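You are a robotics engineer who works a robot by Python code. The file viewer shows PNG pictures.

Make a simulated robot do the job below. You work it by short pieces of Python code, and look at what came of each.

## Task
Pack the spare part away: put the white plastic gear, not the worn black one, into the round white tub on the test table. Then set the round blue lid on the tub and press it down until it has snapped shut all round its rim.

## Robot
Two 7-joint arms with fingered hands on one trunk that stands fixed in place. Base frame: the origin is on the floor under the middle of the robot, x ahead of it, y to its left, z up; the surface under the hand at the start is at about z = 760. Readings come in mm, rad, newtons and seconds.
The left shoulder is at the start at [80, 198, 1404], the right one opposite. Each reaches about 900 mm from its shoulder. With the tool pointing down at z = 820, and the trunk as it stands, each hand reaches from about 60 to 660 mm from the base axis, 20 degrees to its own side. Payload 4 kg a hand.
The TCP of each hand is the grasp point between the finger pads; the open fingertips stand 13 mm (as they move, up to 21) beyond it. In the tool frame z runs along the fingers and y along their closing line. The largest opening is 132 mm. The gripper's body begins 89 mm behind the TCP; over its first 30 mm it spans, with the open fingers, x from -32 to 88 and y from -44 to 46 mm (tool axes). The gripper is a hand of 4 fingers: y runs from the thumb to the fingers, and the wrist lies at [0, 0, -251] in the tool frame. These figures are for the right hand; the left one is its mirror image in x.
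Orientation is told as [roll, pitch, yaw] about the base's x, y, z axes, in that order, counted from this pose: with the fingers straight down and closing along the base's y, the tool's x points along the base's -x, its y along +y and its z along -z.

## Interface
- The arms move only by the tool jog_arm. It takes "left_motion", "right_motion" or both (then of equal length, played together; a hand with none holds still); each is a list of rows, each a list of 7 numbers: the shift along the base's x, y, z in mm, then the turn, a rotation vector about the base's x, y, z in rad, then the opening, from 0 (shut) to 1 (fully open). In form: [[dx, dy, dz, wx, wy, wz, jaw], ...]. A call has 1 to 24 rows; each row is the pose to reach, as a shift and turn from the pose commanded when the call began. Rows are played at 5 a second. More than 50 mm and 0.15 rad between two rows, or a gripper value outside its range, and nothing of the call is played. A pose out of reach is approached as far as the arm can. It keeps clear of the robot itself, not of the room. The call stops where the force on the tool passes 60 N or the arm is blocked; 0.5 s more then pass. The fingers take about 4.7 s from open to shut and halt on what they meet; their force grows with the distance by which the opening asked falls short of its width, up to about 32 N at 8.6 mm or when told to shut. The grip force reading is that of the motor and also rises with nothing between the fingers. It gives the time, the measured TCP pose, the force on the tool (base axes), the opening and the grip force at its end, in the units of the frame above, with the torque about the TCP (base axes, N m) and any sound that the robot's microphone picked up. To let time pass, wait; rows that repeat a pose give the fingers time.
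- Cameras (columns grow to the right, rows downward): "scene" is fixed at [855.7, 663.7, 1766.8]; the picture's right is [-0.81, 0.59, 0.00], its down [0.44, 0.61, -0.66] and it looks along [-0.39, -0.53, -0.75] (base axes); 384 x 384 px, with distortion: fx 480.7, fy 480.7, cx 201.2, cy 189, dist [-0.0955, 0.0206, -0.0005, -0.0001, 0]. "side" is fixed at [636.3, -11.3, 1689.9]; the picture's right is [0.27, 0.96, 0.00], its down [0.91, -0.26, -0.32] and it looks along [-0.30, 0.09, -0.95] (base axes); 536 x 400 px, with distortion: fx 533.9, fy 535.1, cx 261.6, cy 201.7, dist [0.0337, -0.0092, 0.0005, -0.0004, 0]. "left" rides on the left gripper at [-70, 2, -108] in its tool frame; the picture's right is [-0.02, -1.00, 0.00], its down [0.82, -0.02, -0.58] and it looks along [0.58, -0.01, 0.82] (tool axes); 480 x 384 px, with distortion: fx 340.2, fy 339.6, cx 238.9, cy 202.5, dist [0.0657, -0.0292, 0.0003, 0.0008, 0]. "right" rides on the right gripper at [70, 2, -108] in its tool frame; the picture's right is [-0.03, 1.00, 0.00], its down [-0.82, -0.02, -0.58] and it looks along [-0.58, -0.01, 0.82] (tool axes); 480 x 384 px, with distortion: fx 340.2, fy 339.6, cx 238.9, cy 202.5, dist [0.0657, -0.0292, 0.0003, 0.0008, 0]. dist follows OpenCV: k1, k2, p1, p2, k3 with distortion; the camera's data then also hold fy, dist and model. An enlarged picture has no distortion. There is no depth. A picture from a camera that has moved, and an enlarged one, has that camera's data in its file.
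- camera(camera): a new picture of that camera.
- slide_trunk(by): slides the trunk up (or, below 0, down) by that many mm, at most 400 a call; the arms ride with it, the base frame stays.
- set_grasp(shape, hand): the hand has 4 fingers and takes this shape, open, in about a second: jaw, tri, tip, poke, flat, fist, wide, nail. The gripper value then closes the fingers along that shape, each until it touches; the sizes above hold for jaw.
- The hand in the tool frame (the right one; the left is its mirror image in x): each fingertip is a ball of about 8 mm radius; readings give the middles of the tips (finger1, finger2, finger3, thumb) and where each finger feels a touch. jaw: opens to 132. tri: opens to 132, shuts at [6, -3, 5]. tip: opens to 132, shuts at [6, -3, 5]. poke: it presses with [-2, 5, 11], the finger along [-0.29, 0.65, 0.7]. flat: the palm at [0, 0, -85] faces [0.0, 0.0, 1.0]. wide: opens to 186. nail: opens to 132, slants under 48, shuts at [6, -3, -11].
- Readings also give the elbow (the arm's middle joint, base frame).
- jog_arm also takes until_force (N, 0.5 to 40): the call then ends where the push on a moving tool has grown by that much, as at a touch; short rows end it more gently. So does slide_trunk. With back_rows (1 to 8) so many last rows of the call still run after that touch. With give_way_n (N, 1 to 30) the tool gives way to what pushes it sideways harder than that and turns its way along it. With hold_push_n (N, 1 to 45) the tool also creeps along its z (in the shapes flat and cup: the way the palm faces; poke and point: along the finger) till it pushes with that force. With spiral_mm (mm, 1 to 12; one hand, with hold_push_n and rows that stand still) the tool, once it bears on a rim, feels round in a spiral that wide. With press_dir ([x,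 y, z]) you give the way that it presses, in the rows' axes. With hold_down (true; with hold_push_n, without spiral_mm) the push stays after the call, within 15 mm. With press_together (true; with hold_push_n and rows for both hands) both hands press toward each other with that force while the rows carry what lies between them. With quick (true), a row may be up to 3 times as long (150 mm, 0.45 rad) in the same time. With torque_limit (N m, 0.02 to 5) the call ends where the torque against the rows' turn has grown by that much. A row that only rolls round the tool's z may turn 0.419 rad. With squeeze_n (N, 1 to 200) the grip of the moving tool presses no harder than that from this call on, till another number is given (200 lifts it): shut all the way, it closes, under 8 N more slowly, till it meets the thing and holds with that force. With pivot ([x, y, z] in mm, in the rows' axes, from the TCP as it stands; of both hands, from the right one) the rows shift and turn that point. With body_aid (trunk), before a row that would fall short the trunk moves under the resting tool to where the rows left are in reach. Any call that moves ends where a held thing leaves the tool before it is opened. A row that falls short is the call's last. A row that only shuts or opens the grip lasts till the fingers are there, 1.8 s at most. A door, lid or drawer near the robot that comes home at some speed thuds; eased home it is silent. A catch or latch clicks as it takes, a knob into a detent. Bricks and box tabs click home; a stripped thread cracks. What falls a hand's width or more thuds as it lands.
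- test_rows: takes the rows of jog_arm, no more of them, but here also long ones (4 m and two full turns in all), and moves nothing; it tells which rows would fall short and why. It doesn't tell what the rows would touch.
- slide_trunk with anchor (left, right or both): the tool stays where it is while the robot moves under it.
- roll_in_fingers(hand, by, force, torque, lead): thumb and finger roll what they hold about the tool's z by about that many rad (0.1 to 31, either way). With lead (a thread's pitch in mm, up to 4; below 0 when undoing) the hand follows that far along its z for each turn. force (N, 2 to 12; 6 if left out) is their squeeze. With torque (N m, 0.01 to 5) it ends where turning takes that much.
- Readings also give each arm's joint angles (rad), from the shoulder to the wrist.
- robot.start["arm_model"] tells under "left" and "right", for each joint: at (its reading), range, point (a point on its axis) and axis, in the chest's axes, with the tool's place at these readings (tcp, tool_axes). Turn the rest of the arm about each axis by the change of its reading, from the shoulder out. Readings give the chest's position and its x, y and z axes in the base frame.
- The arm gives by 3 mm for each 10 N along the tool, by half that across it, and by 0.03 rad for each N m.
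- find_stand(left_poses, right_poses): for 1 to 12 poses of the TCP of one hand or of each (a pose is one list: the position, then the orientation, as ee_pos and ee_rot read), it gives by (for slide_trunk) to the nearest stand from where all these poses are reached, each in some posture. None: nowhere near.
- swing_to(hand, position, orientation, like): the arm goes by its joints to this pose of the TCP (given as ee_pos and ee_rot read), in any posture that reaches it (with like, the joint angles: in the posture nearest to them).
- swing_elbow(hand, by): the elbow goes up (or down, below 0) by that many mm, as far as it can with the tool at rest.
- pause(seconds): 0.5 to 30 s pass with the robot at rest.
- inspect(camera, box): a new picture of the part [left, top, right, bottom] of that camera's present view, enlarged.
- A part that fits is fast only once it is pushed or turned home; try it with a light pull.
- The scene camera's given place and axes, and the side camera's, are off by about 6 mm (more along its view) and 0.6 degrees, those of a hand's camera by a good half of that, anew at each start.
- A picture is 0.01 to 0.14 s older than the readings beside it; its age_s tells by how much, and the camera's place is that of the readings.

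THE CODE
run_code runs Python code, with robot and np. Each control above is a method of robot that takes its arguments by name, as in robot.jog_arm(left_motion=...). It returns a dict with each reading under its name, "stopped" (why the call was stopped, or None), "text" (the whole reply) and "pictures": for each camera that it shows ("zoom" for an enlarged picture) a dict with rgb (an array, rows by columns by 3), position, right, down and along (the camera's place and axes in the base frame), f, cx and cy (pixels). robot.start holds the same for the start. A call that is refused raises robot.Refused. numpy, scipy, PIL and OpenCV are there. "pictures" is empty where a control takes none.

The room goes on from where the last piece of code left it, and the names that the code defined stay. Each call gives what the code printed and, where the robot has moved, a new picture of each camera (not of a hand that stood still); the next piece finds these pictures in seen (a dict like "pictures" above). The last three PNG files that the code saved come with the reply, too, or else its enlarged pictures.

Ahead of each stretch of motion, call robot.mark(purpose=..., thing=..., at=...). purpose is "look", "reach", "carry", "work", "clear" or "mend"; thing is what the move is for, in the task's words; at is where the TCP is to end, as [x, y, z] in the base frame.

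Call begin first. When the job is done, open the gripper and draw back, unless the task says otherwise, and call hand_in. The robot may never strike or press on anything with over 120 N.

Request:
begin()

```text
The code runs in /workdir/runs/start0.
time_s: 0.0
left_ee_pos: [348.5, 170.4, 1019.0]
left_ee_rot: [0.0, 0.0, 0.0]
left_force: [-0.2, -0.2, 0.1]
left_torque: [0.04, 0.01, -0.03]
left_gripper_width: 131.9
left_grip_force: 0.1
left_shape: jaw
left_fingertips: [[-17.8, 74.3, 4.0], [18.7, 73.9, 5.0], [18.2, -73.7, 5.3], [-17.7, -74.5, 4.5]]
left_joint angles: [-0.101, -0.969, 1.482, 1.47, 2.058, 2.623, -2.553]
left_elbow: [56.2, 199.0, 1180.3]
right_ee_pos: [307.8, -79.0, 1065.5]
right_ee_rot: [0.0, 0.0, -0.001]
right_force: [1.2, 0.0, -0.1]
right_torque: [0.02, 0.02, -0.01]
right_gripper_width: 131.8
right_grip_force: 0.0
right_shape: jaw
right_fingertips: [[18.1, 73.8, 4.6], [-17.5, 74.2, 5.1], [-18.3, -73.2, 5.2], [17.7, -74.8, 5.3]]
right_joint angles: [-0.48, -1.103, 1.66, 1.504, 1.847, 2.861, 0.756]
right_elbow: [51.4, -210.9, 1206.8]
trunk travel left (down, up): [-814.0, 26.0]
chest position: [1.3, -0.3, 1403.8]
chest axes: [[1.0, -0.0002, -0.0006], [0.0002, 1.0, -0.0001], [0.0006, 0.0001, 1.0]]
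at 0 s; pictures: scene, right, left, side
```

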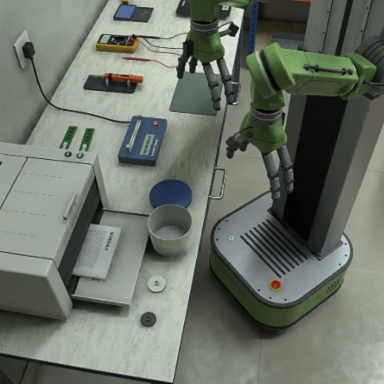

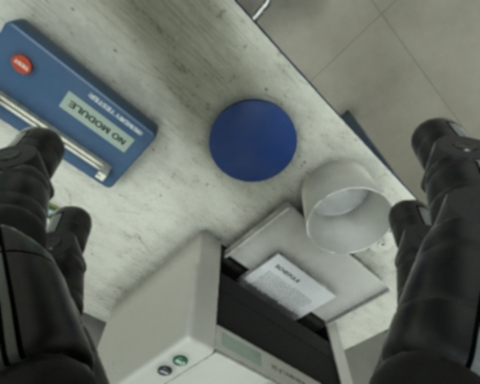

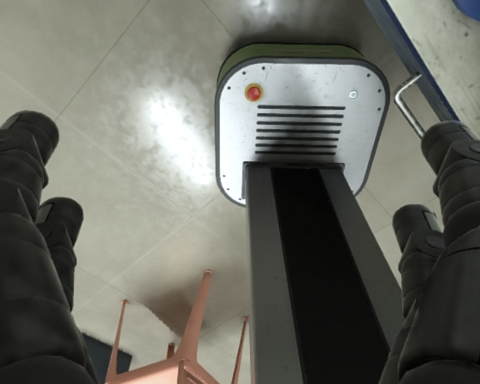

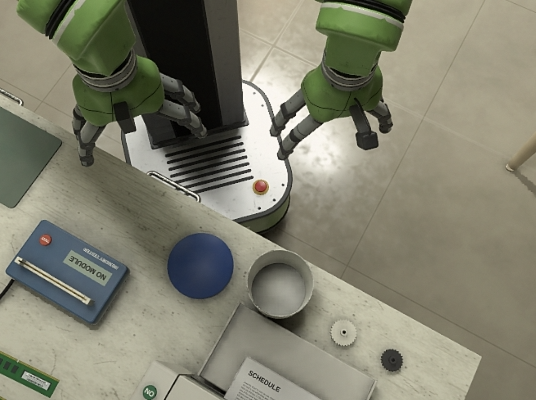

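```python
from PIL import Image
import cv2
print(robot.start.keys())
for k,v in robot.start['pictures'].items():
    print(k,{a:(b if a!='rgb' else b.shape) for a,b in v.items()})
print(robot.start['arm_model'])
r1=robot.inspect(camera='side',box=[155,215,335,350])
r2=robot.inspect(camera='side',box=[315,305,415,380])
r3=robot.inspect(camera='scene',box=[110,170,230,290])
for r in (r1,r2,r3):
    print(r['text']); print({a:(b if a!='rgb' else b.shape) for a,b in r['pictures']['zoom'].items()})
```

```text
dict_keys(['stopped', 'text', 'time_s', 'left_ee_pos', 'left_ee_rot', 'left_force', 'left_torque', 'left_gripper_width', 'left_grip_force', 'left_shape', 'left_fingertips', 'left_joint angles', 'left_elbow', 'right_ee_pos', 'right_ee_rot', 'right_force', 'right_torque', 'right_gripper_width', 'right_grip_force', 'right_shape', 'right_fingertips', 'right_joint angles', 'right_elbow', 'trunk travel left (down, up)', 'chest position', 'chest axes', 'pictures', 'arm_model'])
scene {'position': array([ 855.7,  663.7, 1766.8]), 'right': array([-0.809 ,  0.5878,  0.    ]), 'down': array([ 0.4436,  0.6105, -0.6561]), 'along': array([-0.3857, -0.5307, -0.7547]), 'f': 480.7, 'cx': 201.2, 'cy': 189.0, 'fy': 480.7, 'dist': array([-0.0955,  0.0206, -0.0005, -0.0001,  0.    ]), 'model': 'radial', 'age_s': 0.07, 'rgb': (384, 384, 3)}
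right {'position': array([ 238.6,  -78.1, 1173.3]), 'right': array([2.580e-02, 9.997e-01, 6.000e-04]), 'down': array([ 0.8153, -0.0214,  0.5787]), 'along': array([ 0.5785, -0.0145, -0.8156]), 'f': 340.2, 'cx': 238.9, 'cy': 202.5, 'fy': 339.6, 'dist': array([ 0.0657, -0.0292,  0.0003,  0.0008,  0.    ]), 'model': 'radial', 'age_s': 0.022, 'rgb': (384, 480, 3)}
left {'position': array([ 417.7,  173.6, 1125.5]), 'right': array([ 0.0237, -0.9997,  0.    ]), 'down': array([-0.8155, -0.0193,  0.5784]), 'along': array([-0.5784, -0.0138, -0.8157]), 'f': 340.2, 'cx': 238.9, 'cy': 202.5, 'fy': 339.6, 'dist': array([ 0.0657, -0.0292,  0.0003,  0.0008,  0.    ]), 'model': 'radial', 'age_s': 0.046, 'rgb': (384, 480, 3)}
side {'position': array([ 636.3,  -11.3, 1689.9]), 'right': array([0.2691, 0.9631, 0.    ]), 'down': array([ 0.9136, -0.2553, -0.3164]), 'along': array([-0.3047,  0.0851, -0.9486]), 'f': 533.9, 'cx': 261.6, 'cy': 201.7, 'fy': 535.1, 'dist': array([ 0.0337, -0.0092,  0.0005, -0.0004,  0.    ]), 'model': 'radial', 'age_s': 0.105, 'rgb': (400, 536, 3)}
{'left': {'at': [-0.10036, -0.96779, 1.48126, 1.47027, 2.05809, 2.62358, -2.55429], 'range': [[-1.8675, 1.8675], [-1.15192, 2.16421], [-0.45379, 1.65806], [0.03491, 2.56563], [-2.86234, 2.86234], [-2.86234, 2.86234], [-3.00197, 3.00197]], 'point': [[79.1, 197.4, 100.2], [79.1, 197.4, 0.2], [-58.4, 211.3, -95.1], [55.0, 199.9, -223.6], [158.3, 189.5, -217.4], [347.3, 170.4, -134.0], [347.4, 170.4, -204.0]], 'axis': [[-0.0006, -0.0001, 1.0], [-0.1002, -0.995, -0.0001], [-0.1002, -0.995, -0.0001], [-0.1002, -0.995, -0.0001], [-0.9111, 0.0918, -0.4019], [-0.721, 0.48, 0.4997], [-0.0007, 0.0, 1.0]], 'slides': [False, False, False, False, False, False, False], 'tcp': [347.5, 170.4, -385.4], 'tool_axes': [[-1.0, 0.0003, -0.0007],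 [0.0003, 1.0, 0.0], [0.0007, 0.0, -1.0]]}, 'right': {'at': [-0.47909, -1.10287, 1.65998, 1.50412, 1.84691, 2.8599, 0.75555], 'range': [[-1.8675, 1.8675], [-1.15192, 2.16421], [-0.45379, 1.65806], [0.03491, 2.56563], [-2.86234, 2.86234], [-2.86234, 2.86234], [-3.00197, 3.00197]], 'point': [[79.1, -197.6, 100.2], [79.1, -197.6, 0.2], [-53.8, -266.7, -75.6], [52.2, -211.7, -199.1], [143.7, -164.1, -184.8], [306.0, -79.8, -87.0], [306.1, -79.7, -157.0]], 'axis': [[0.0006, 0.0001, -1.0], [0.461, -0.8874, 0.0002], [0.461, -0.8874, 0.0002], [0.461, -0.8874, 0.0002], [0.7825, 0.4067, 0.4715], [0.6312, 0.5938, -0.499], [0.0015, 0.0005, -1.0]], 'slides': [False, False, False, False, False, False, False], 'tcp': [306.4, -79.6, -338.3], 'tool_axes': [[-1.0, 0.0002, -0.0015], [0.0002, 1.0, 0.0005], [0.0015, 0.0005, -1.0]]}}
2.95 times; it has an f, cx and cy of its own
{'position': array([ 636.3,  -11.3, 1689.9]), 'right': array([0.2691, 0.9631, 0.    ]), 'down': array([ 0.9136, -0.2553, -0.3164]), 'along': array([-0.3047,  0.0851, -0.9486]), 'f': 1572.8, 'cx': 316.6, 'cy': -39.0, 'age_s': 0.105, 'rgb': (396, 536, 3)}
5.31 times; it has an f, cx and cy of its own
{'position': array([ 636.3,  -11.3, 1689.9]), 'right': array([0.2691, 0.9631, 0.    ]), 'down': array([ 0.9136, -0.2553, -0.3164]), 'along': array([-0.3047,  0.0851, -0.9486]), 'f': 2835.9, 'cx': -279.4, 'cy': -545.5, 'age_s': 0.105, 'rgb': (396, 536, 3)}
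3.18 times; it has an f, cx and cy of its own
{'position': array([ 855.7,  663.7, 1766.8]), 'right': array([-0.809 ,  0.5878,  0.    ]), 'down': array([ 0.4436,  0.6105, -0.6561]), 'along': array([-0.3857, -0.5307, -0.7547]), 'f': 1526.4, 'cx': 291.7, 'cy': 60.5, 'age_s': 0.07, 'rgb': (384, 384, 3)}
at 0 s; pictures: 002_zoom.png, 003_zoom.png, 004_zoom.png
```

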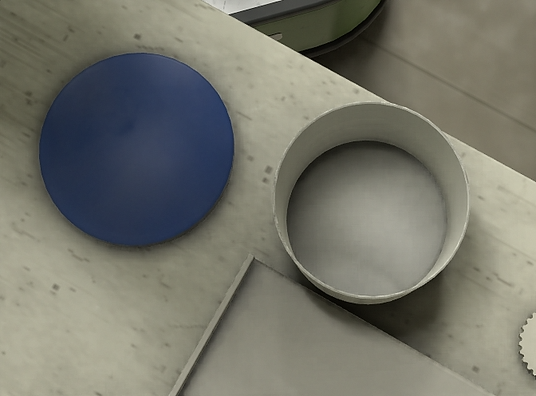

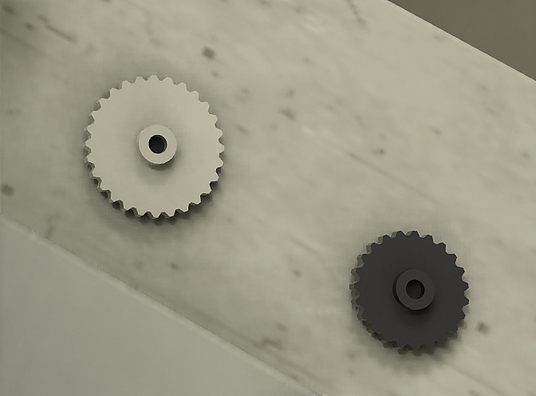

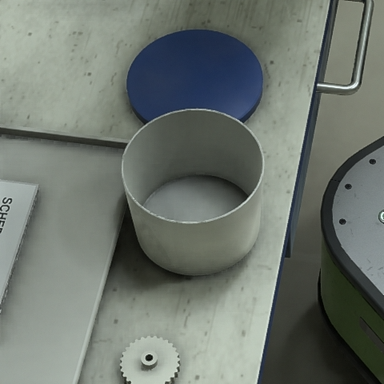

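```python
Z={}
Z['side_a']=r1['pictures']['zoom'];Z['side_g']=r2['pictures']['zoom'];Z['scene_a']=r3['pictures']['zoom']
def zoom(name,cam,box):
    r=robot.inspect(camera=cam,box=box); Z[name]=r['pictures']['zoom']; return Z[name]
def save(name,s=2,fn=None,img=None):
    im=Image.fromarray((Z[name]['rgb'] if img is None else img).astype(np.uint8)); im=im.resize((im.width*s,im.height*s),Image.LANCZOS); im.save((fn or name)+'.png')
zoom('scene_g','scene',[125,265,189,329]); save('scene_g')
zoom('scene_l','scene',[138,168,202,232]); save('scene_l')
zoom('right_l','right',[195,90,315,186]); save('right_l')
```

```text
at 0 s; pictures: scene_g.png, scene_l.png, right_l.png
```

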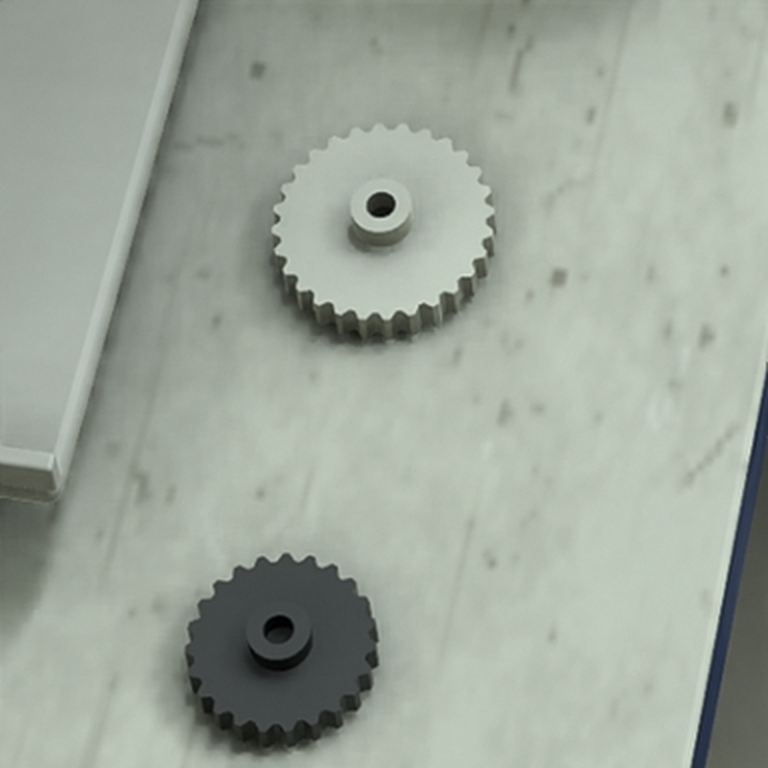

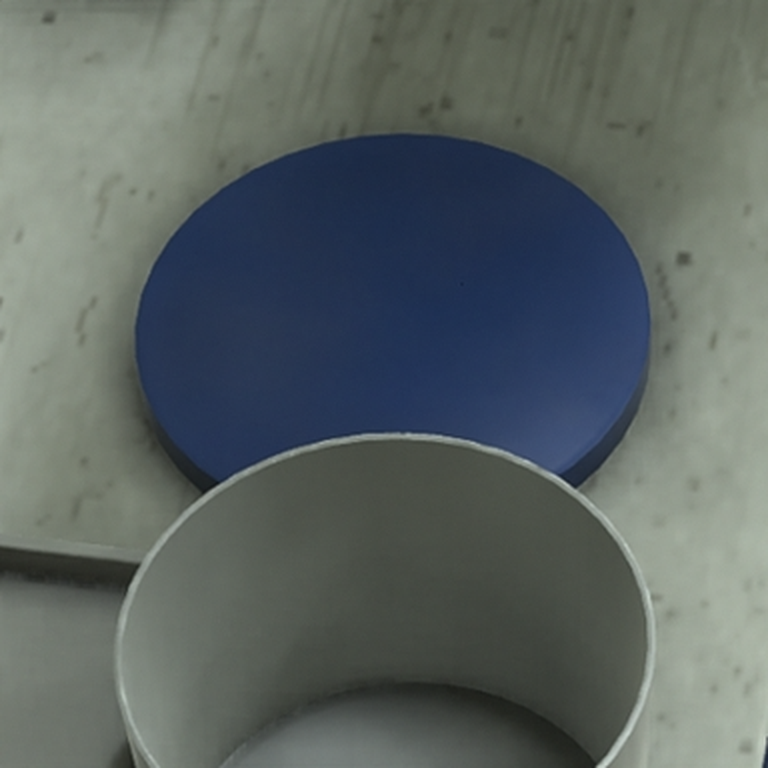

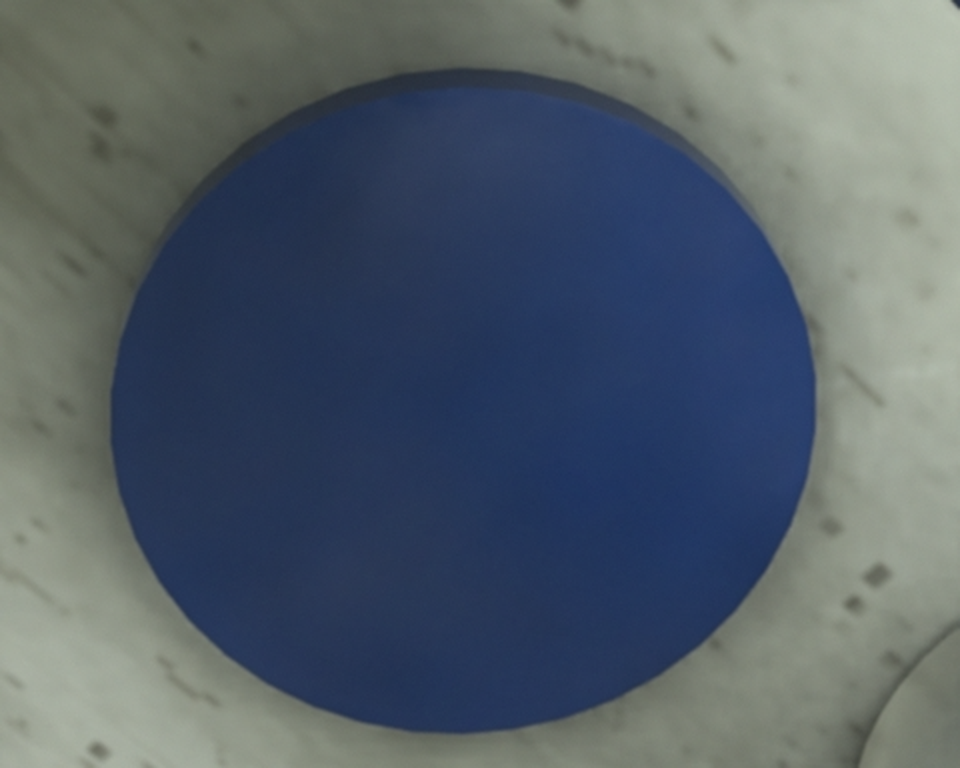

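```python
zoom('scene_t','scene',[138,198,202,262]); save('scene_t')
zoom('right_t','right',[280,150,420,262]); save('right_t')
zoom('side_t','side',[228,245,334,325]); save('side_t')
def ray(p,u,v):
    if 'dist' in p and p.get('dist') is not None:
        K=np.array([[p['f'],0,p['cx']],[0,p.get('fy',p['f']),p['cy']],[0,0,1]])
        x,y=cv2.undistortPoints(np.array([[[u,v]]],float),K,np.array(p['dist']))[0,0]
    else:
        x=(u-p['cx'])/p['f'];y=(v-p['cy'])/p['f']
    d=np.array(p['along'])+x*np.array(p['right'])+y*np.array(p['down'])
    return np.array(p['position'],float),d/np.linalg.norm(d)
def onz(p,u,v,z):
    o,d=ray(p,u,v); return o+d*(z-o[2])/d[2]
def tri(obs):
    A=np.zeros((3,3));b=np.zeros(3);R=[]
    for p,u,v in obs:
        o,d=ray(p,u,v);M=np.eye(3)-np.outer(d,d);A+=M;b+=M@o;R.append((o,M))
    X=np.linalg.solve(A,b);return X,[float(np.linalg.norm(M@(X-o))) for o,M in R]
def proj(p,X):
    X=np.atleast_2d(X)-np.array(p['position'])
    x=X@np.array(p['right'])/(X@np.array(p['along']));y=X@np.array(p['down'])/(X@np.array(p['along']))
    if p.get('dist') is not None:
        k1,k2,p1,p2,k3=p['dist'];r2=x*x+y*y;s=1+k1*r2+k2*r2**2+k3*r2**3
        x,y=x*s+2*p1*x*y+p2*(r2+2*x*x),y*s+p1*(r2+2*y*y)+2*p2*x*y
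    return np.stack([x*p['f']+p['cx'],y*p.get('fy',p['f'])+p['cy']],1)
print('white hub',tri([(Z['side_g'],157.5,144),(Z['scene_g'],380.5/2,204.5/2)]))
print('black hub',tri([(Z['side_g'],415,289),(Z['scene_g'],278.5/2,629/2)]))
print('lid',tri([(Z['side_a'],137,149),(Z['scene_l'],393/2,322/2),(Z['right_l'],464/2,410/2)]))
```

```text
white hub (array([602.12819468, 140.56716764, 776.56795952]), [2.559094037943073, 2.5590940379430096])
black hub (array([665.45652652, 204.22512758, 772.79092478]), [2.852623012832129, 2.852623012832124])
lid (array([427.02215142, -64.22166399, 774.87262954]), [1.6396333198782551, 1.3821276986736957, 0.8442641775169737])
at 0 s; pictures: scene_t.png, right_t.png, side_t.png
```

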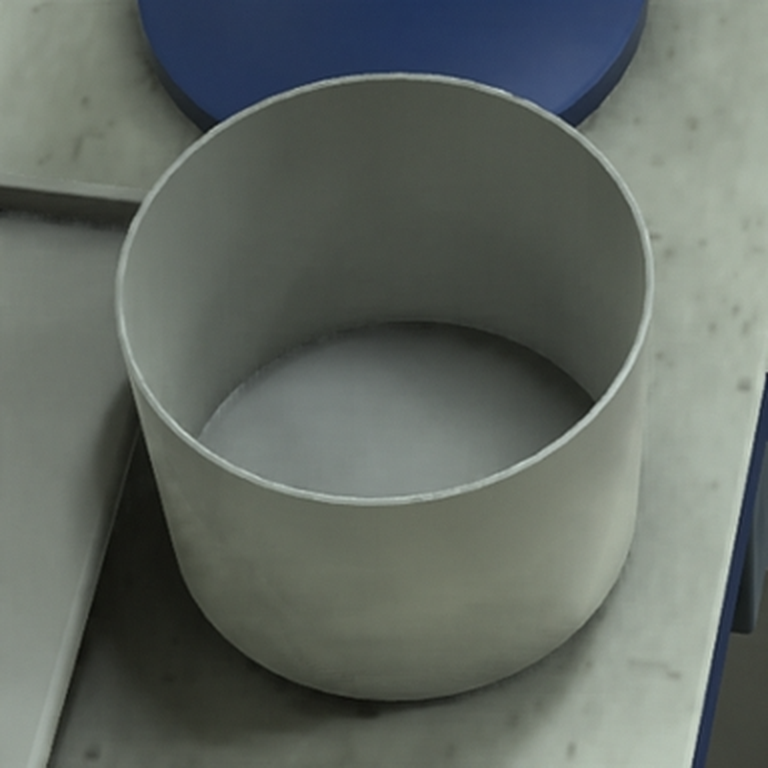

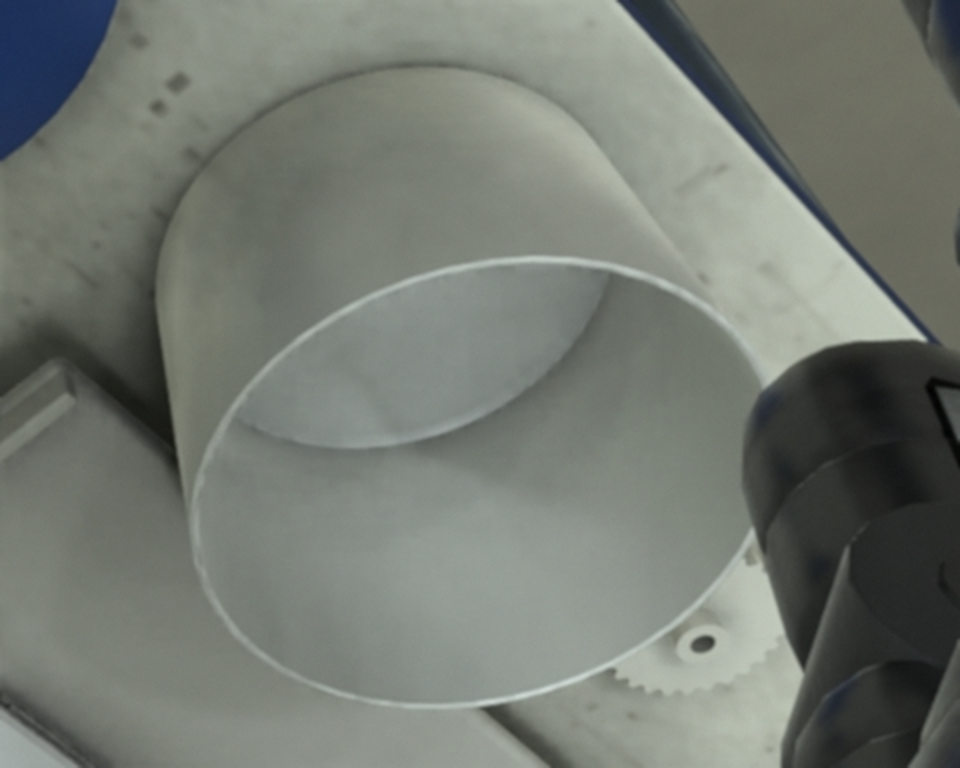

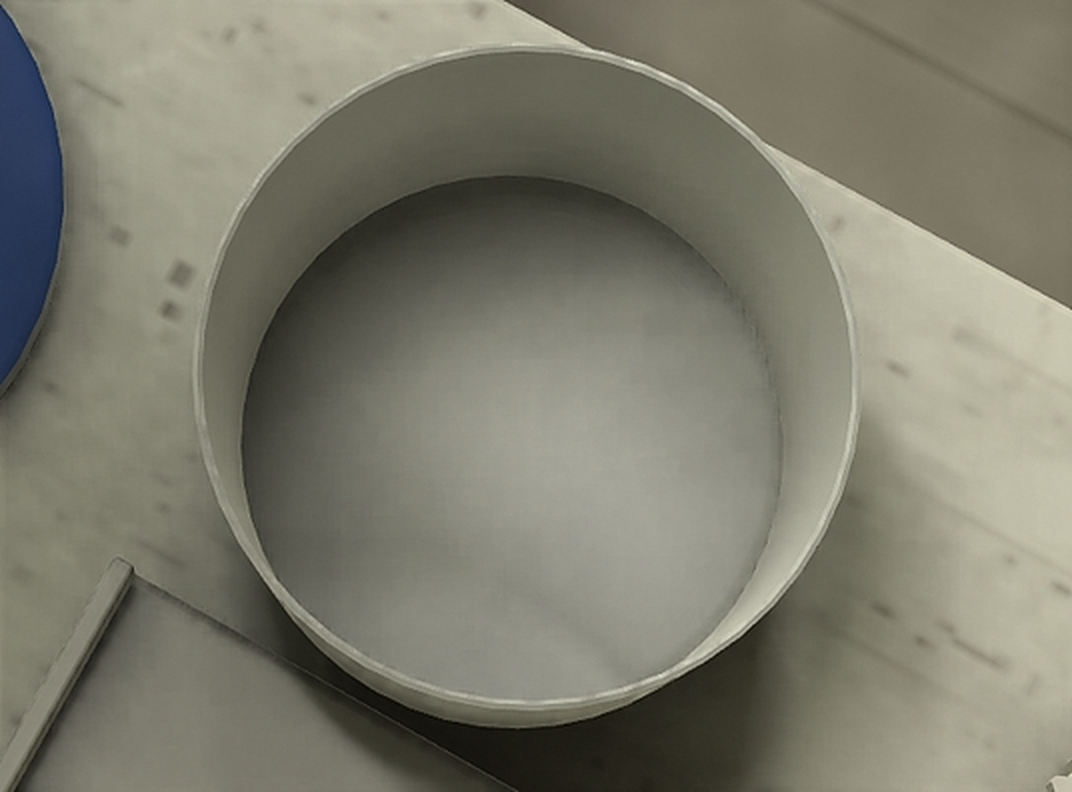

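```python
from scipy.optimize import least_squares
from scipy.spatial.transform import Rotation as Rot
from scipy.ndimage import map_coordinates, gaussian_filter
def h(pts): return [((a-0.5)/2,(b-0.5)/2) for a,b in pts]
circ={
 'rim':{'side_t':h([(527,44),(194,372),(861,375),(527,709),(245,198),(700,90),(730,641),(300,618)]),
        'scene_t':h([(395,72),(115,295),(655,280),(385,504),(200,139),(575,127),(200,454),(600,413)]),
        'right_t':h([(540,255),(191,520),(430,710),(235,402),(700,300),(650,647),(260,659),(350,305)])},
 'lid':{'right_l':h([(464,87),(110,420),(816,400),(455,733),(200,630),(720,630),(200,203),(730,192)]),
        'scene_l':h([(400,133),(136,330),(650,320),(220,189),(560,179),(200,465),(590,452)]),
        'side_a':[(137,53),(39,152),(234,147),(137,245)]},
 'gear':{'side_g':[(154,75),(84,145),(225,148),(155,217)],'scene_g':h([(391,124),(271,232),(495,211),(376,322)])},
 'tbot':{'side_t':h([(515,728),(400,705),(620,706),(330,658)]),'scene_t':h([(390,700),(250,661),(560,645),(200,609),(615,582)]),'right_t':h([(430,66),(300,94),(200,174),(530,90),(163,248)])},
}
for n,d in circ.items():
    def res(q):
        out=[]
        for k,pts in d.items():
            for u,v in pts:
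                X=onz(Z[k],u,v,q[2]); out.append(np.hypot(X[0]-q[0],X[1]-q[1])-q[3])
        return out
    k=list(d)[0]; X0=np.mean([onz(Z[k],u,v,790) for u,v in d[k]],0)
    s=least_squares(res,[X0[0],X0[1],790,50]); print(n,s.x.round(1),np.round(np.std(s.fun),2))
feat={'wh':{'side_g':(157.5,144),'scene_g':(190,102),'right_t':(351.3,321.8)},
 'bh':{'side_g':(415,289),'scene_g':(139,314.3)},
 'A':{'side_t':h([(181,274)])[0],'right_t':h([(178,83)])[0]},
 'B':{'side_t':h([(171,310)])[0],'right_t':h([(158,107)])[0]},
 'C':{'side_t':h([(120,236)])[0],'right_t':h([(138,41)])[0]},
 'D':{'side_g':(208,52),'scene_g':h([(559,276)])[0]},
 'E':{'side_g':(7,189),'scene_g':h([(258,70)])[0]},
}
for n,d in feat.items(): print(n,tri([(Z[k],*uv) for k,uv in d.items()]))
zoom('side_lh','side',[255,85,405,175]); save('side_lh')
zoom('side_rh','side',[60,80,220,180]); save('side_rh')
zoom('scene_lh','scene',[215,110,315,210]); save('scene_lh')
```

```text
rim [504.8  54.7 844.7  53.5] 2.05
lid [428.6 -64.  777.2  56.8] 1.58
gear [602.2 140.7 769.6  22.3] 1.9
tbot [506.3  54.6 759.5  44.7] 1.83
wh (array([603.13075766, 138.51453689, 776.29983343]), [4.461111943643478, 1.6323368973886558, 4.147276549816617])
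bh (array([665.4851603 , 204.17935908, 772.94118765]), [2.887132714714678, 2.8871327147142662])
A (array([459.06435671,   6.35405156, 771.77202499]), [2.6147827250828084, 2.614782725082805])
B (array([464.59439282,   3.01515792, 771.24945836]), [2.633986929808708, 2.6339869298086676])
C (array([449.68264286,  -2.16203187, 771.85928386]), [2.581016232163024, 2.581016232162993])
D (array([578.49682937, 167.67011935, 762.71184437]), [2.5439206239504264, 2.543920623950407])
E (array([602.15711619,  92.36835141, 763.47800812]), [2.745453074525389, 2.745453074525344])
at 0 s; pictures: side_lh.png, side_rh.png, scene_lh.png
```

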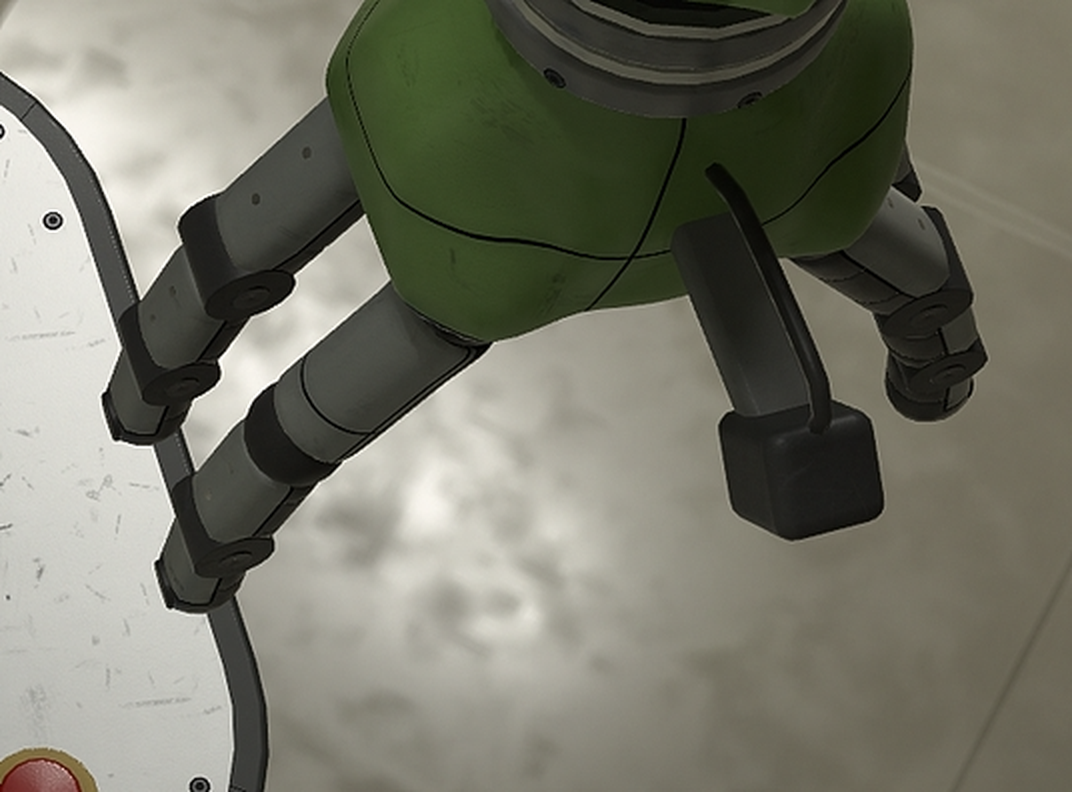

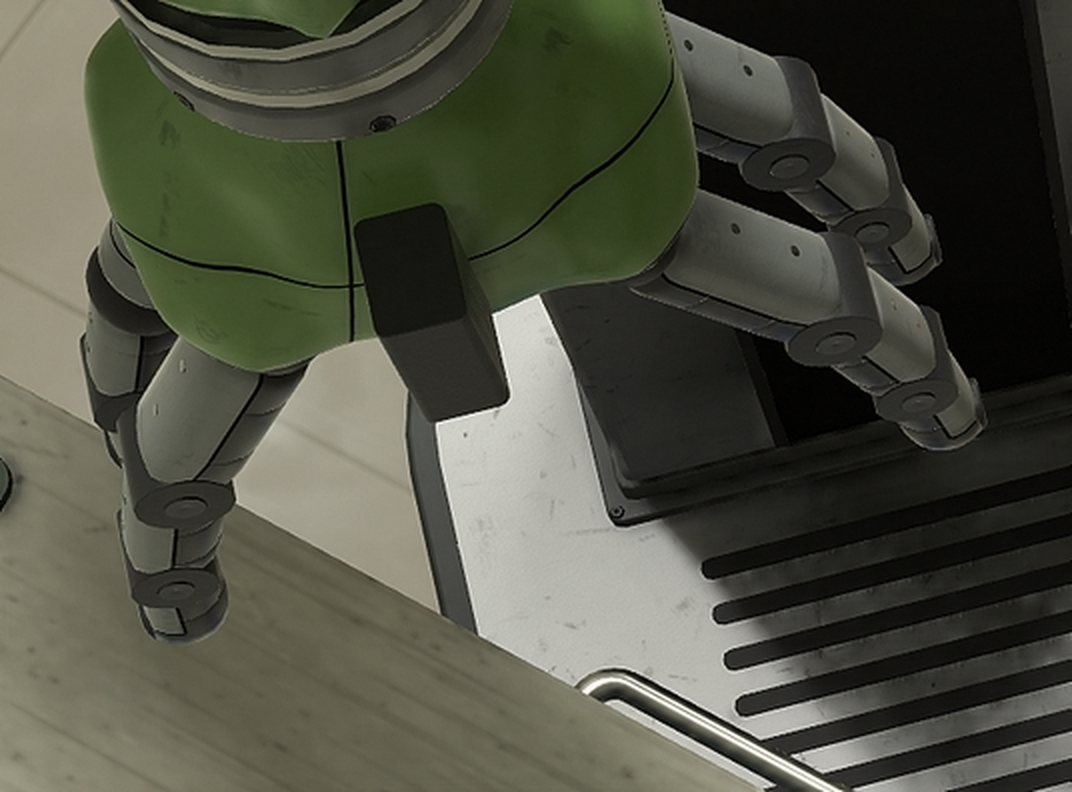

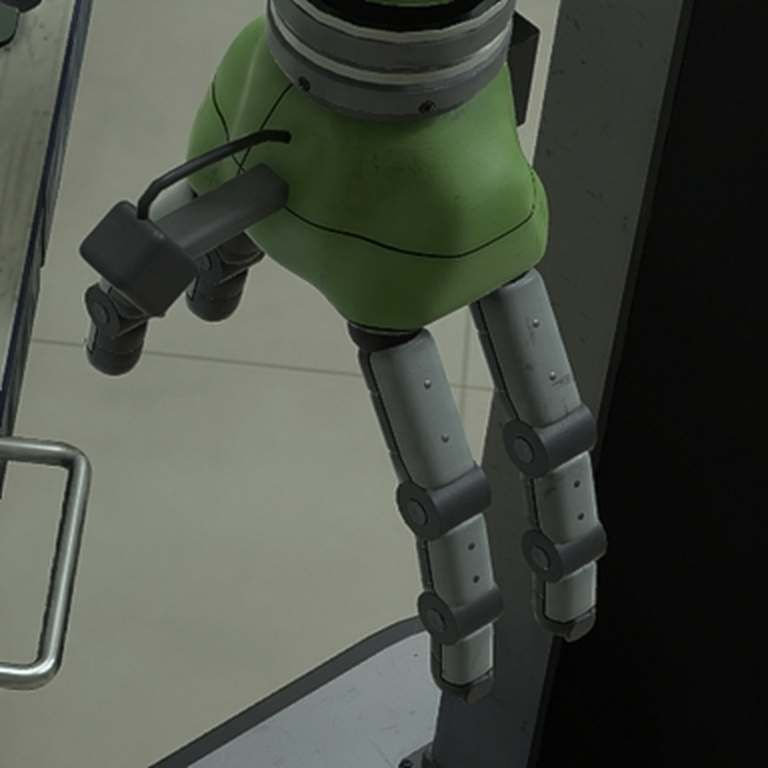

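```python
S=robot.start['pictures']
print('tray corner near tub',tri([(Z['side_t'],60,279.5),(Z['right_t'],28.3,180)]))
print('tray corner near gear',tri([(S['side'],376,381),(Z['scene_g'],27,228)]))
for z in (760,775,785): print(z,onz(Z['side_g'],0,215,z).round(0),onz(Z['side_g'],322,395,z).round(0),onz(Z['side_t'],67,286,z).round(0))
print('table edge',onz(S['side'],0,110,760),onz(S['side'],481,356,760))
print('printer top corner',tri([(S['side'],155,361),(S['right'],207,232),(S['scene'],96,153)]))
def onx(p,u,v,x):
    o,d=ray(p,u,v); return o+d*(x-o[0])/d[0]
L0=np.array(robot.start['left_ee_pos']);R0=np.array(robot.start['right_ee_pos'])
for n,(u,v),x in [('pip',(416,512),28),('dip',(434,621),27),('tip',(462,678),18),('base',(388,335),18)]:
    print(n,(onx(Z['scene_lh'],u/2,v/2,L0[0]+x)-L0).round(1))
print('pip+y',tri([(Z['scene_lh'],208,256),(Z['side_lh'],937/2,313/2)])[0]-L0)
print('dip+y',tri([(Z['scene_lh'],217,310.5),(Z['side_lh'],948/2,370/2)])[0]-L0)
print('dip-y',tri([(Z['scene_lh'],97/2,308/2),(Z['side_lh'],238/2,558/2)])[0]-L0)
for n,(u,v),x in [('pip+',(835,342),28),('dip+',(918,402),27),('pip-',(184,506),28),('dip-',(176,590),27)]:
    print(n,(onx(Z['side_rh'],u/2,v/2,R0[0]+x)-R0).round(1))
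G=np.array([603,140,775.])
for yaw in (0,-0.4,-0.8,0.77,2.34):
    d=G-L0
    r=robot.test_rows(left_motion=[[d[0],d[1],d[2]+100,0,0,yaw,0.5],[d[0],d[1],d[2],0,0,yaw,0.5],[d[0],d[1],d[2]+120,0,0,yaw,0.5],[505-L0[0],55-L0[1],d[2]+120,0,0,yaw,0.5],[505-L0[0],55-L0[1],d[2]+10,0,0,yaw,0.5]])
    print(yaw,r['text'])
d=np.array([428,-64,775.])-R0
print(robot.test_rows(right_motion=[[*d,0,0,0,1],[d[0],d[1],d[2]+120,0,0,0,1],[505-R0[0],55-R0[1],d[2]+120,0,0,0,1],[505-R0[0],55-R0[1],d[2]+70,0,0,0,1]])['text'])
```

```text
tray corner near tub (array([507.47370216, -16.84514296, 796.00998178]), [2.9919115861439427, 2.9919115861439503])
tray corner near gear (array([686.71676483, 161.62629313, 798.93114054]), [2.2160288497840916, 2.216028849784069])
760 [606.  89. 760.] [685. 169. 760.] [505. -12. 760.]
775 [607.  87. 775.] [684. 166. 775.] [507. -12. 775.]
785 [607.  86. 785.] [684. 164. 785.] [508. -12. 785.]
table edge [  22.34363679 -363.91768802  760.        ] [695.68827238 351.05389196 760.        ]
printer top corner (array([ 549.13497568, -158.76108855,  873.80979858]), [19.18292475437569, 55.11150403999092, 52.03449421436183])
pip [28.  60.5 57.8]
dip [27.  71.8 25. ]
tip [18.  76.9  0.5]
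base [18.  32.7 93.2]
pip+y [24.53957239 57.73586314 53.3637902 ]
dip+y [22.44066751 68.58966622 19.56841804]
dip-y [ 25.25322673 -71.92865232  24.62508522]
pip+ [28.  58.2 59. ]
dip+ [27.  69.5 27. ]
pip- [ 28.  -56.6  58.3]
dip- [ 27.  -67.9  26.3]
0 every row is in reach
left fingertips at the last pose, as now bent (base frame): [[523.0, 129.0, 779.0], [487.0, 129.0, 779.0], [487.0, -19.0, 779.0], [523.0, -19.0, 779.0]]
-0.4 every row is in reach
left fingertips at the last pose, as now bent (base frame): [[550.0, 116.0, 779.0], [517.0, 130.0, 779.0], [459.0, -6.0, 779.0], [492.0, -20.0, 779.0]]
-0.8 every row is in reach
left fingertips at the last pose, as now bent (base frame): [[570.0, 94.0, 779.0], [545.0, 120.0, 779.0], [439.0, 16.0, 779.0], [464.0, -9.0, 779.0]]
0.77 every row is in reach
left fingertips at the last pose, as now bent (base frame): [[466.0, 121.0, 779.0], [440.0, 96.0, 779.0], [543.0, -11.0, 779.0], [569.0, 14.0, 779.0]]
2.34 every row is in reach
left fingertips at the last pose, as now bent (base frame): [[439.0, 17.0, 779.0], [464.0, -9.0, 779.0], [570.0, 94.0, 779.0], [545.0, 119.0, 779.0]]
every row is in reach
right fingertips at the last pose, as now bent (base frame): [[486.0, 128.0, 840.0], [522.0, 128.0, 840.0], [522.0, -20.0, 840.0], [486.0, -20.0, 840.0]]
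at 0 s; pictures: scene, side
```

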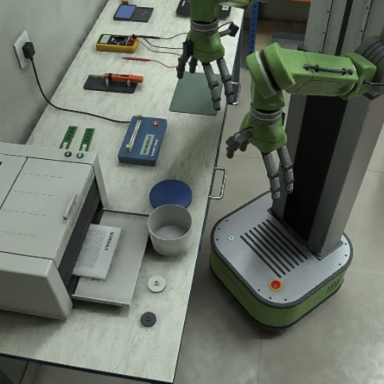

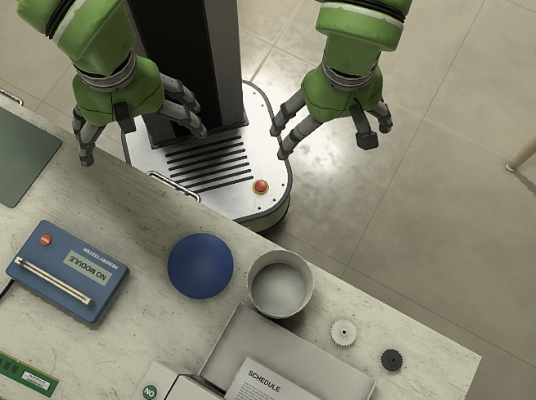

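```python
st={'left':dict(pos=L0.copy(),yaw=0.,jaw=1.),'right':dict(pos=R0.copy(),yaw=0.,jaw=1.)}
def ease(t): return t*t*(3-2*t)
def bez(P,t):
    P=[np.array(p,float) for p in P]
    while len(P)>1: P=[a+(b-a)*t for a,b in zip(P[:-1],P[1:])]
    return P[0]
def mkrows(hand,to,n,yaw=None,jaw=None,via=()):
    s=st[hand]; yaw=s['yaw'] if yaw is None else yaw; jaw=s['jaw'] if jaw is None else jaw
    rows=[]
    for i in range(1,n+1):
        t=ease(i/n); p=bez([s['pos'],*via,to],t)-s['pos']
        rows.append([*map(float,p),0.,0.,float((yaw-s['yaw'])*t),float(s['jaw']+(jaw-s['jaw'])*i/n)])
    return rows,dict(pos=np.array(to,float),yaw=yaw,jaw=jaw)
def show(r,hand):
    print('stopped:',r['stopped'])
    for l in r['text'].split('\n'):
        if not l.startswith('right_' if hand=='left' else 'left_') and not l.startswith('chest axes'): print('  ',l)
def go(hand,to,n,yaw=None,jaw=None,via=(),**kw):
    rows,ns=mkrows(hand,to,n,yaw,jaw,via)
    r=robot.jog_arm(**{hand+'_motion':rows},**kw)
    st[hand]=ns
    if r['stopped']: st[hand]['pos']=np.array(r[hand+'_ee_pos'])
    show(r,hand); return r
to=[603,140,835]
rows,_=mkrows('left',to,16,-0.785,0.42,via=[[590,145,990]])
t=robot.test_rows(left_motion=rows); print(t['text'])
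if 'every row' in t['text']:
    robot.mark(purpose='reach',thing='white plastic gear',at=[603,140,778])
    r=go('left',to,16,-0.785,0.42,via=[[590,145,990]])
```

```text
every row is in reach
left fingertips at the last pose, as now bent (base frame): [[668.0, 180.0, 829.0], [642.0, 205.0, 829.0], [538.0, 101.0, 829.0], [563.0, 75.0, 829.0]]
stopped: None
   time_s: 3.7
   left_ee_pos: [602.5, 140.1, 835.0]
   left_ee_rot: [-0.004, -0.002, -0.785]
   left_force: [-1.2, -0.1, -0.3]
   left_torque: [-0.03, 0.01, 0.0]
   left_gripper_width: 52.7
   left_grip_force: 0.0
   left_shape: jaw
   left_fingertips: [[-17.4, 33.0, 5.0], [17.9, 33.8, 5.7], [17.6, -32.8, 4.6], [-17.5, -33.7, 4.7]]
   left_joint angles: [-0.108, 0.483, 0.431, 0.452, 2.656, 1.635, -2.738]
   left_elbow: [311.3, 172.0, 1182.6]
   left joints allow a turn about the tool's z of: [0.349, -5.76]
   trunk travel left (down, up): [-814.0, 26.0]
   chest position: [3.3, -0.2, 1406.0]
at 4 s; pictures: scene, left, side
```

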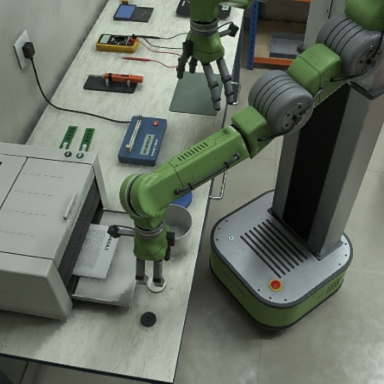

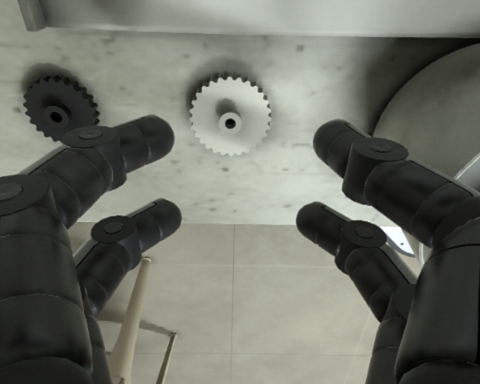

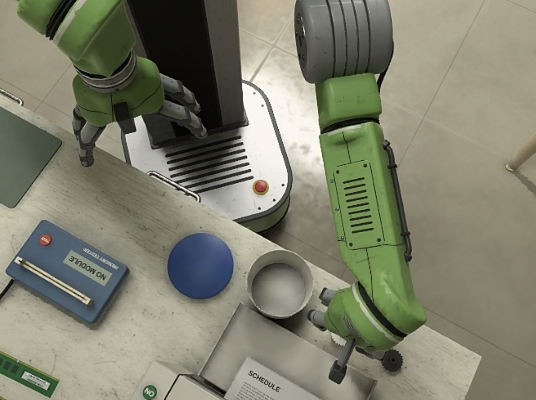

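```python
rH=r; Z['left_full1']=seen['left']
zoom('left_g','left',[170,60,300,164]); save('left_g')
zoom('scene_h2','scene',[110,225,190,305]); save('scene_h2')
def Rtool(rot): return Rot.from_euler('xyz',rot).as_matrix()@np.diag([-1,1,-1.])
def tips(r,hand): return np.array(r[hand+'_ee_pos'])+np.array(r[hand+'_fingertips'])@Rtool(r[hand+'_ee_rot']).T
p=seen['left']; im=cv2.resize(p['rgb'].astype(np.uint8),None,fx=2,fy=2,interpolation=cv2.INTER_CUBIC)
for T in tips(r,'left'):
    uv=proj(p,T)[0]; d=(T-p['position'])@p['along']
    cv2.circle(im,(int(uv[0]*2+.5),int(uv[1]*2+.5)),int(8*p['f']/d*2),(255,0,0),1)
Image.fromarray(im).save('ov.png')
for z in (770,773,776): print(onz(p,230,123.5,z))
for z in (764,767,770): print(onz(p,230,116,z))
```

```text
[607.83862996 142.19460927 770.        ]
[608.67050414 141.30594518 773.        ]
[609.50237833 140.41728108 776.        ]
[609.18103777 141.02176649 764.        ]
[609.96190251 140.18316185 767.        ]
[610.74276725 139.34455722 770.        ]
at 4 s; pictures: left_g.png, scene_h2.png, ov.png
```

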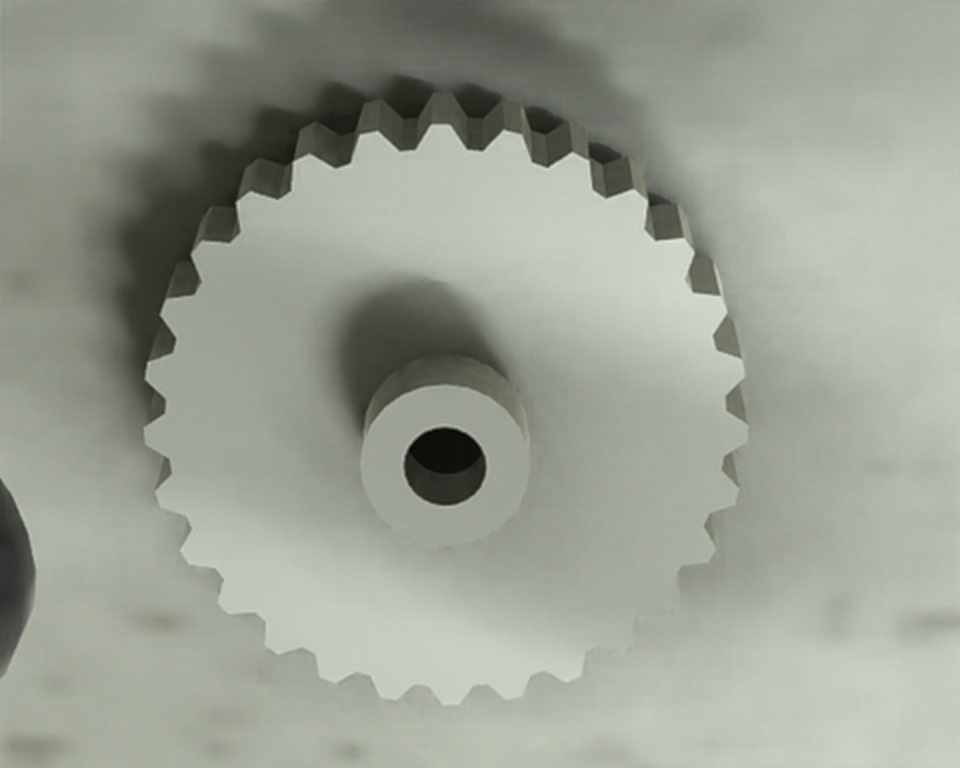

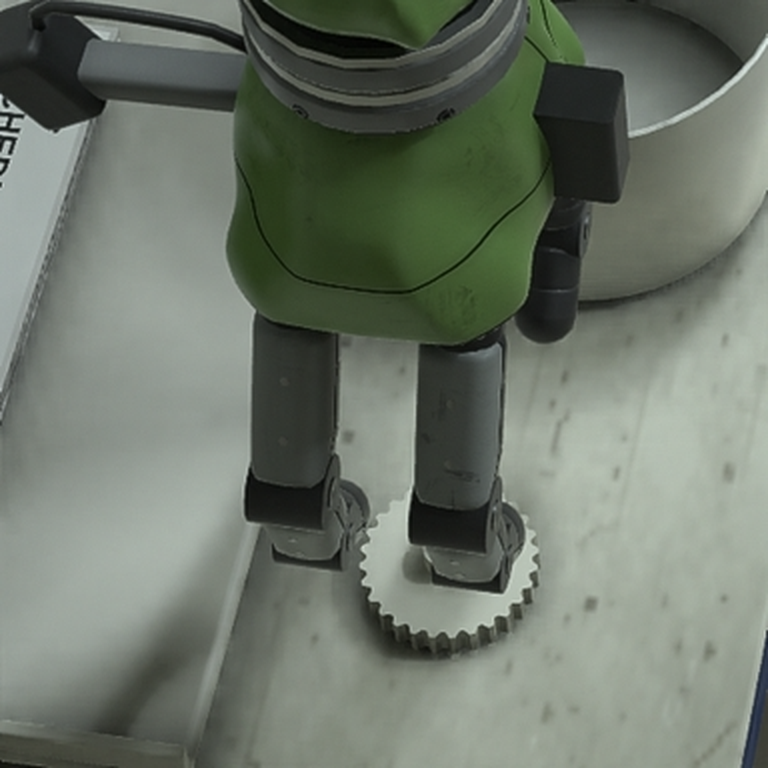

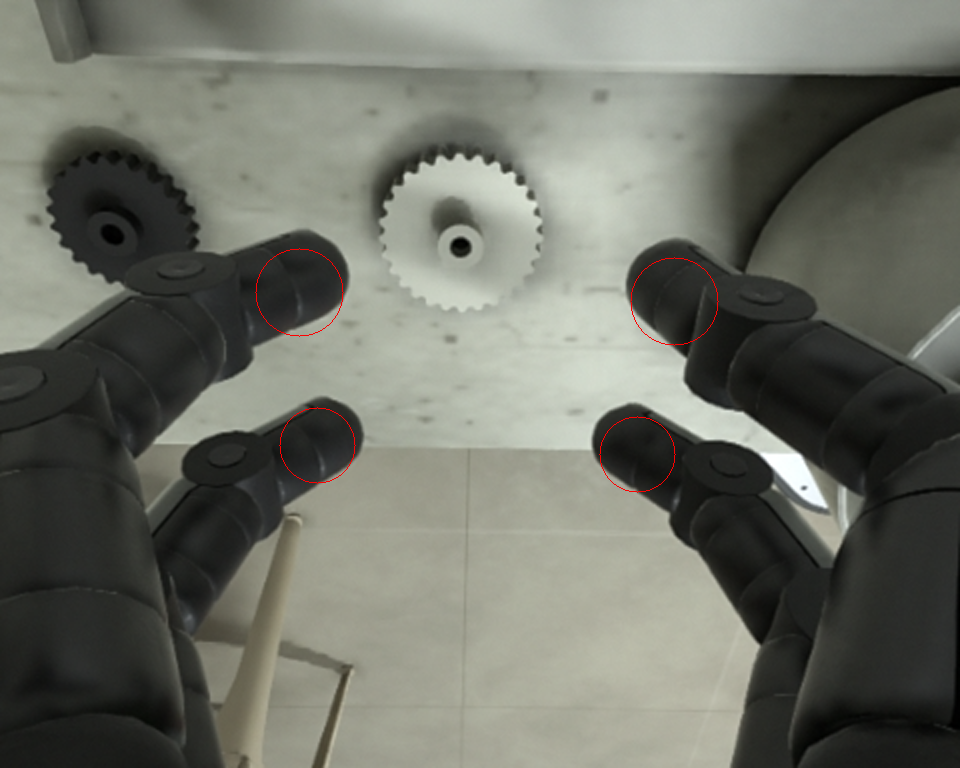

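```python
zoom('left_f1','left',[60,95,260,255]); save('left_f1')
zoom('left_f2','left',[240,100,440,260]); save('left_f2')
Z['right_full0']=S['right'];Z['left_full0']=S['left']
zoom('right_f1','right',[0,115,170,251]); zoom('right_f2','right',[310,110,480,246])
ims=[]
for k in ('right_f1','right_f2'):
    p=Z[k]; im=cv2.resize(np.clip(p['rgb']*1.5,0,255).astype(np.uint8),None,fx=2,fy=2,interpolation=cv2.INTER_CUBIC)
    for T in tips(r,'right'):
        uv=proj(p,T)[0]; d=(T-p['position'])@p['along']
        cv2.circle(im,(int(uv[0]*2+.5),int(uv[1]*2+.5)),int(8*p['f']/d*2),(255,0,0),1)
    ims.append(im)
Image.fromarray(np.hstack([ims[0][:,:600],ims[1][:,360:]])).save('ov.png')
```

```text
at 4 s; pictures: left_f1.png, left_f2.png, ov.png
```

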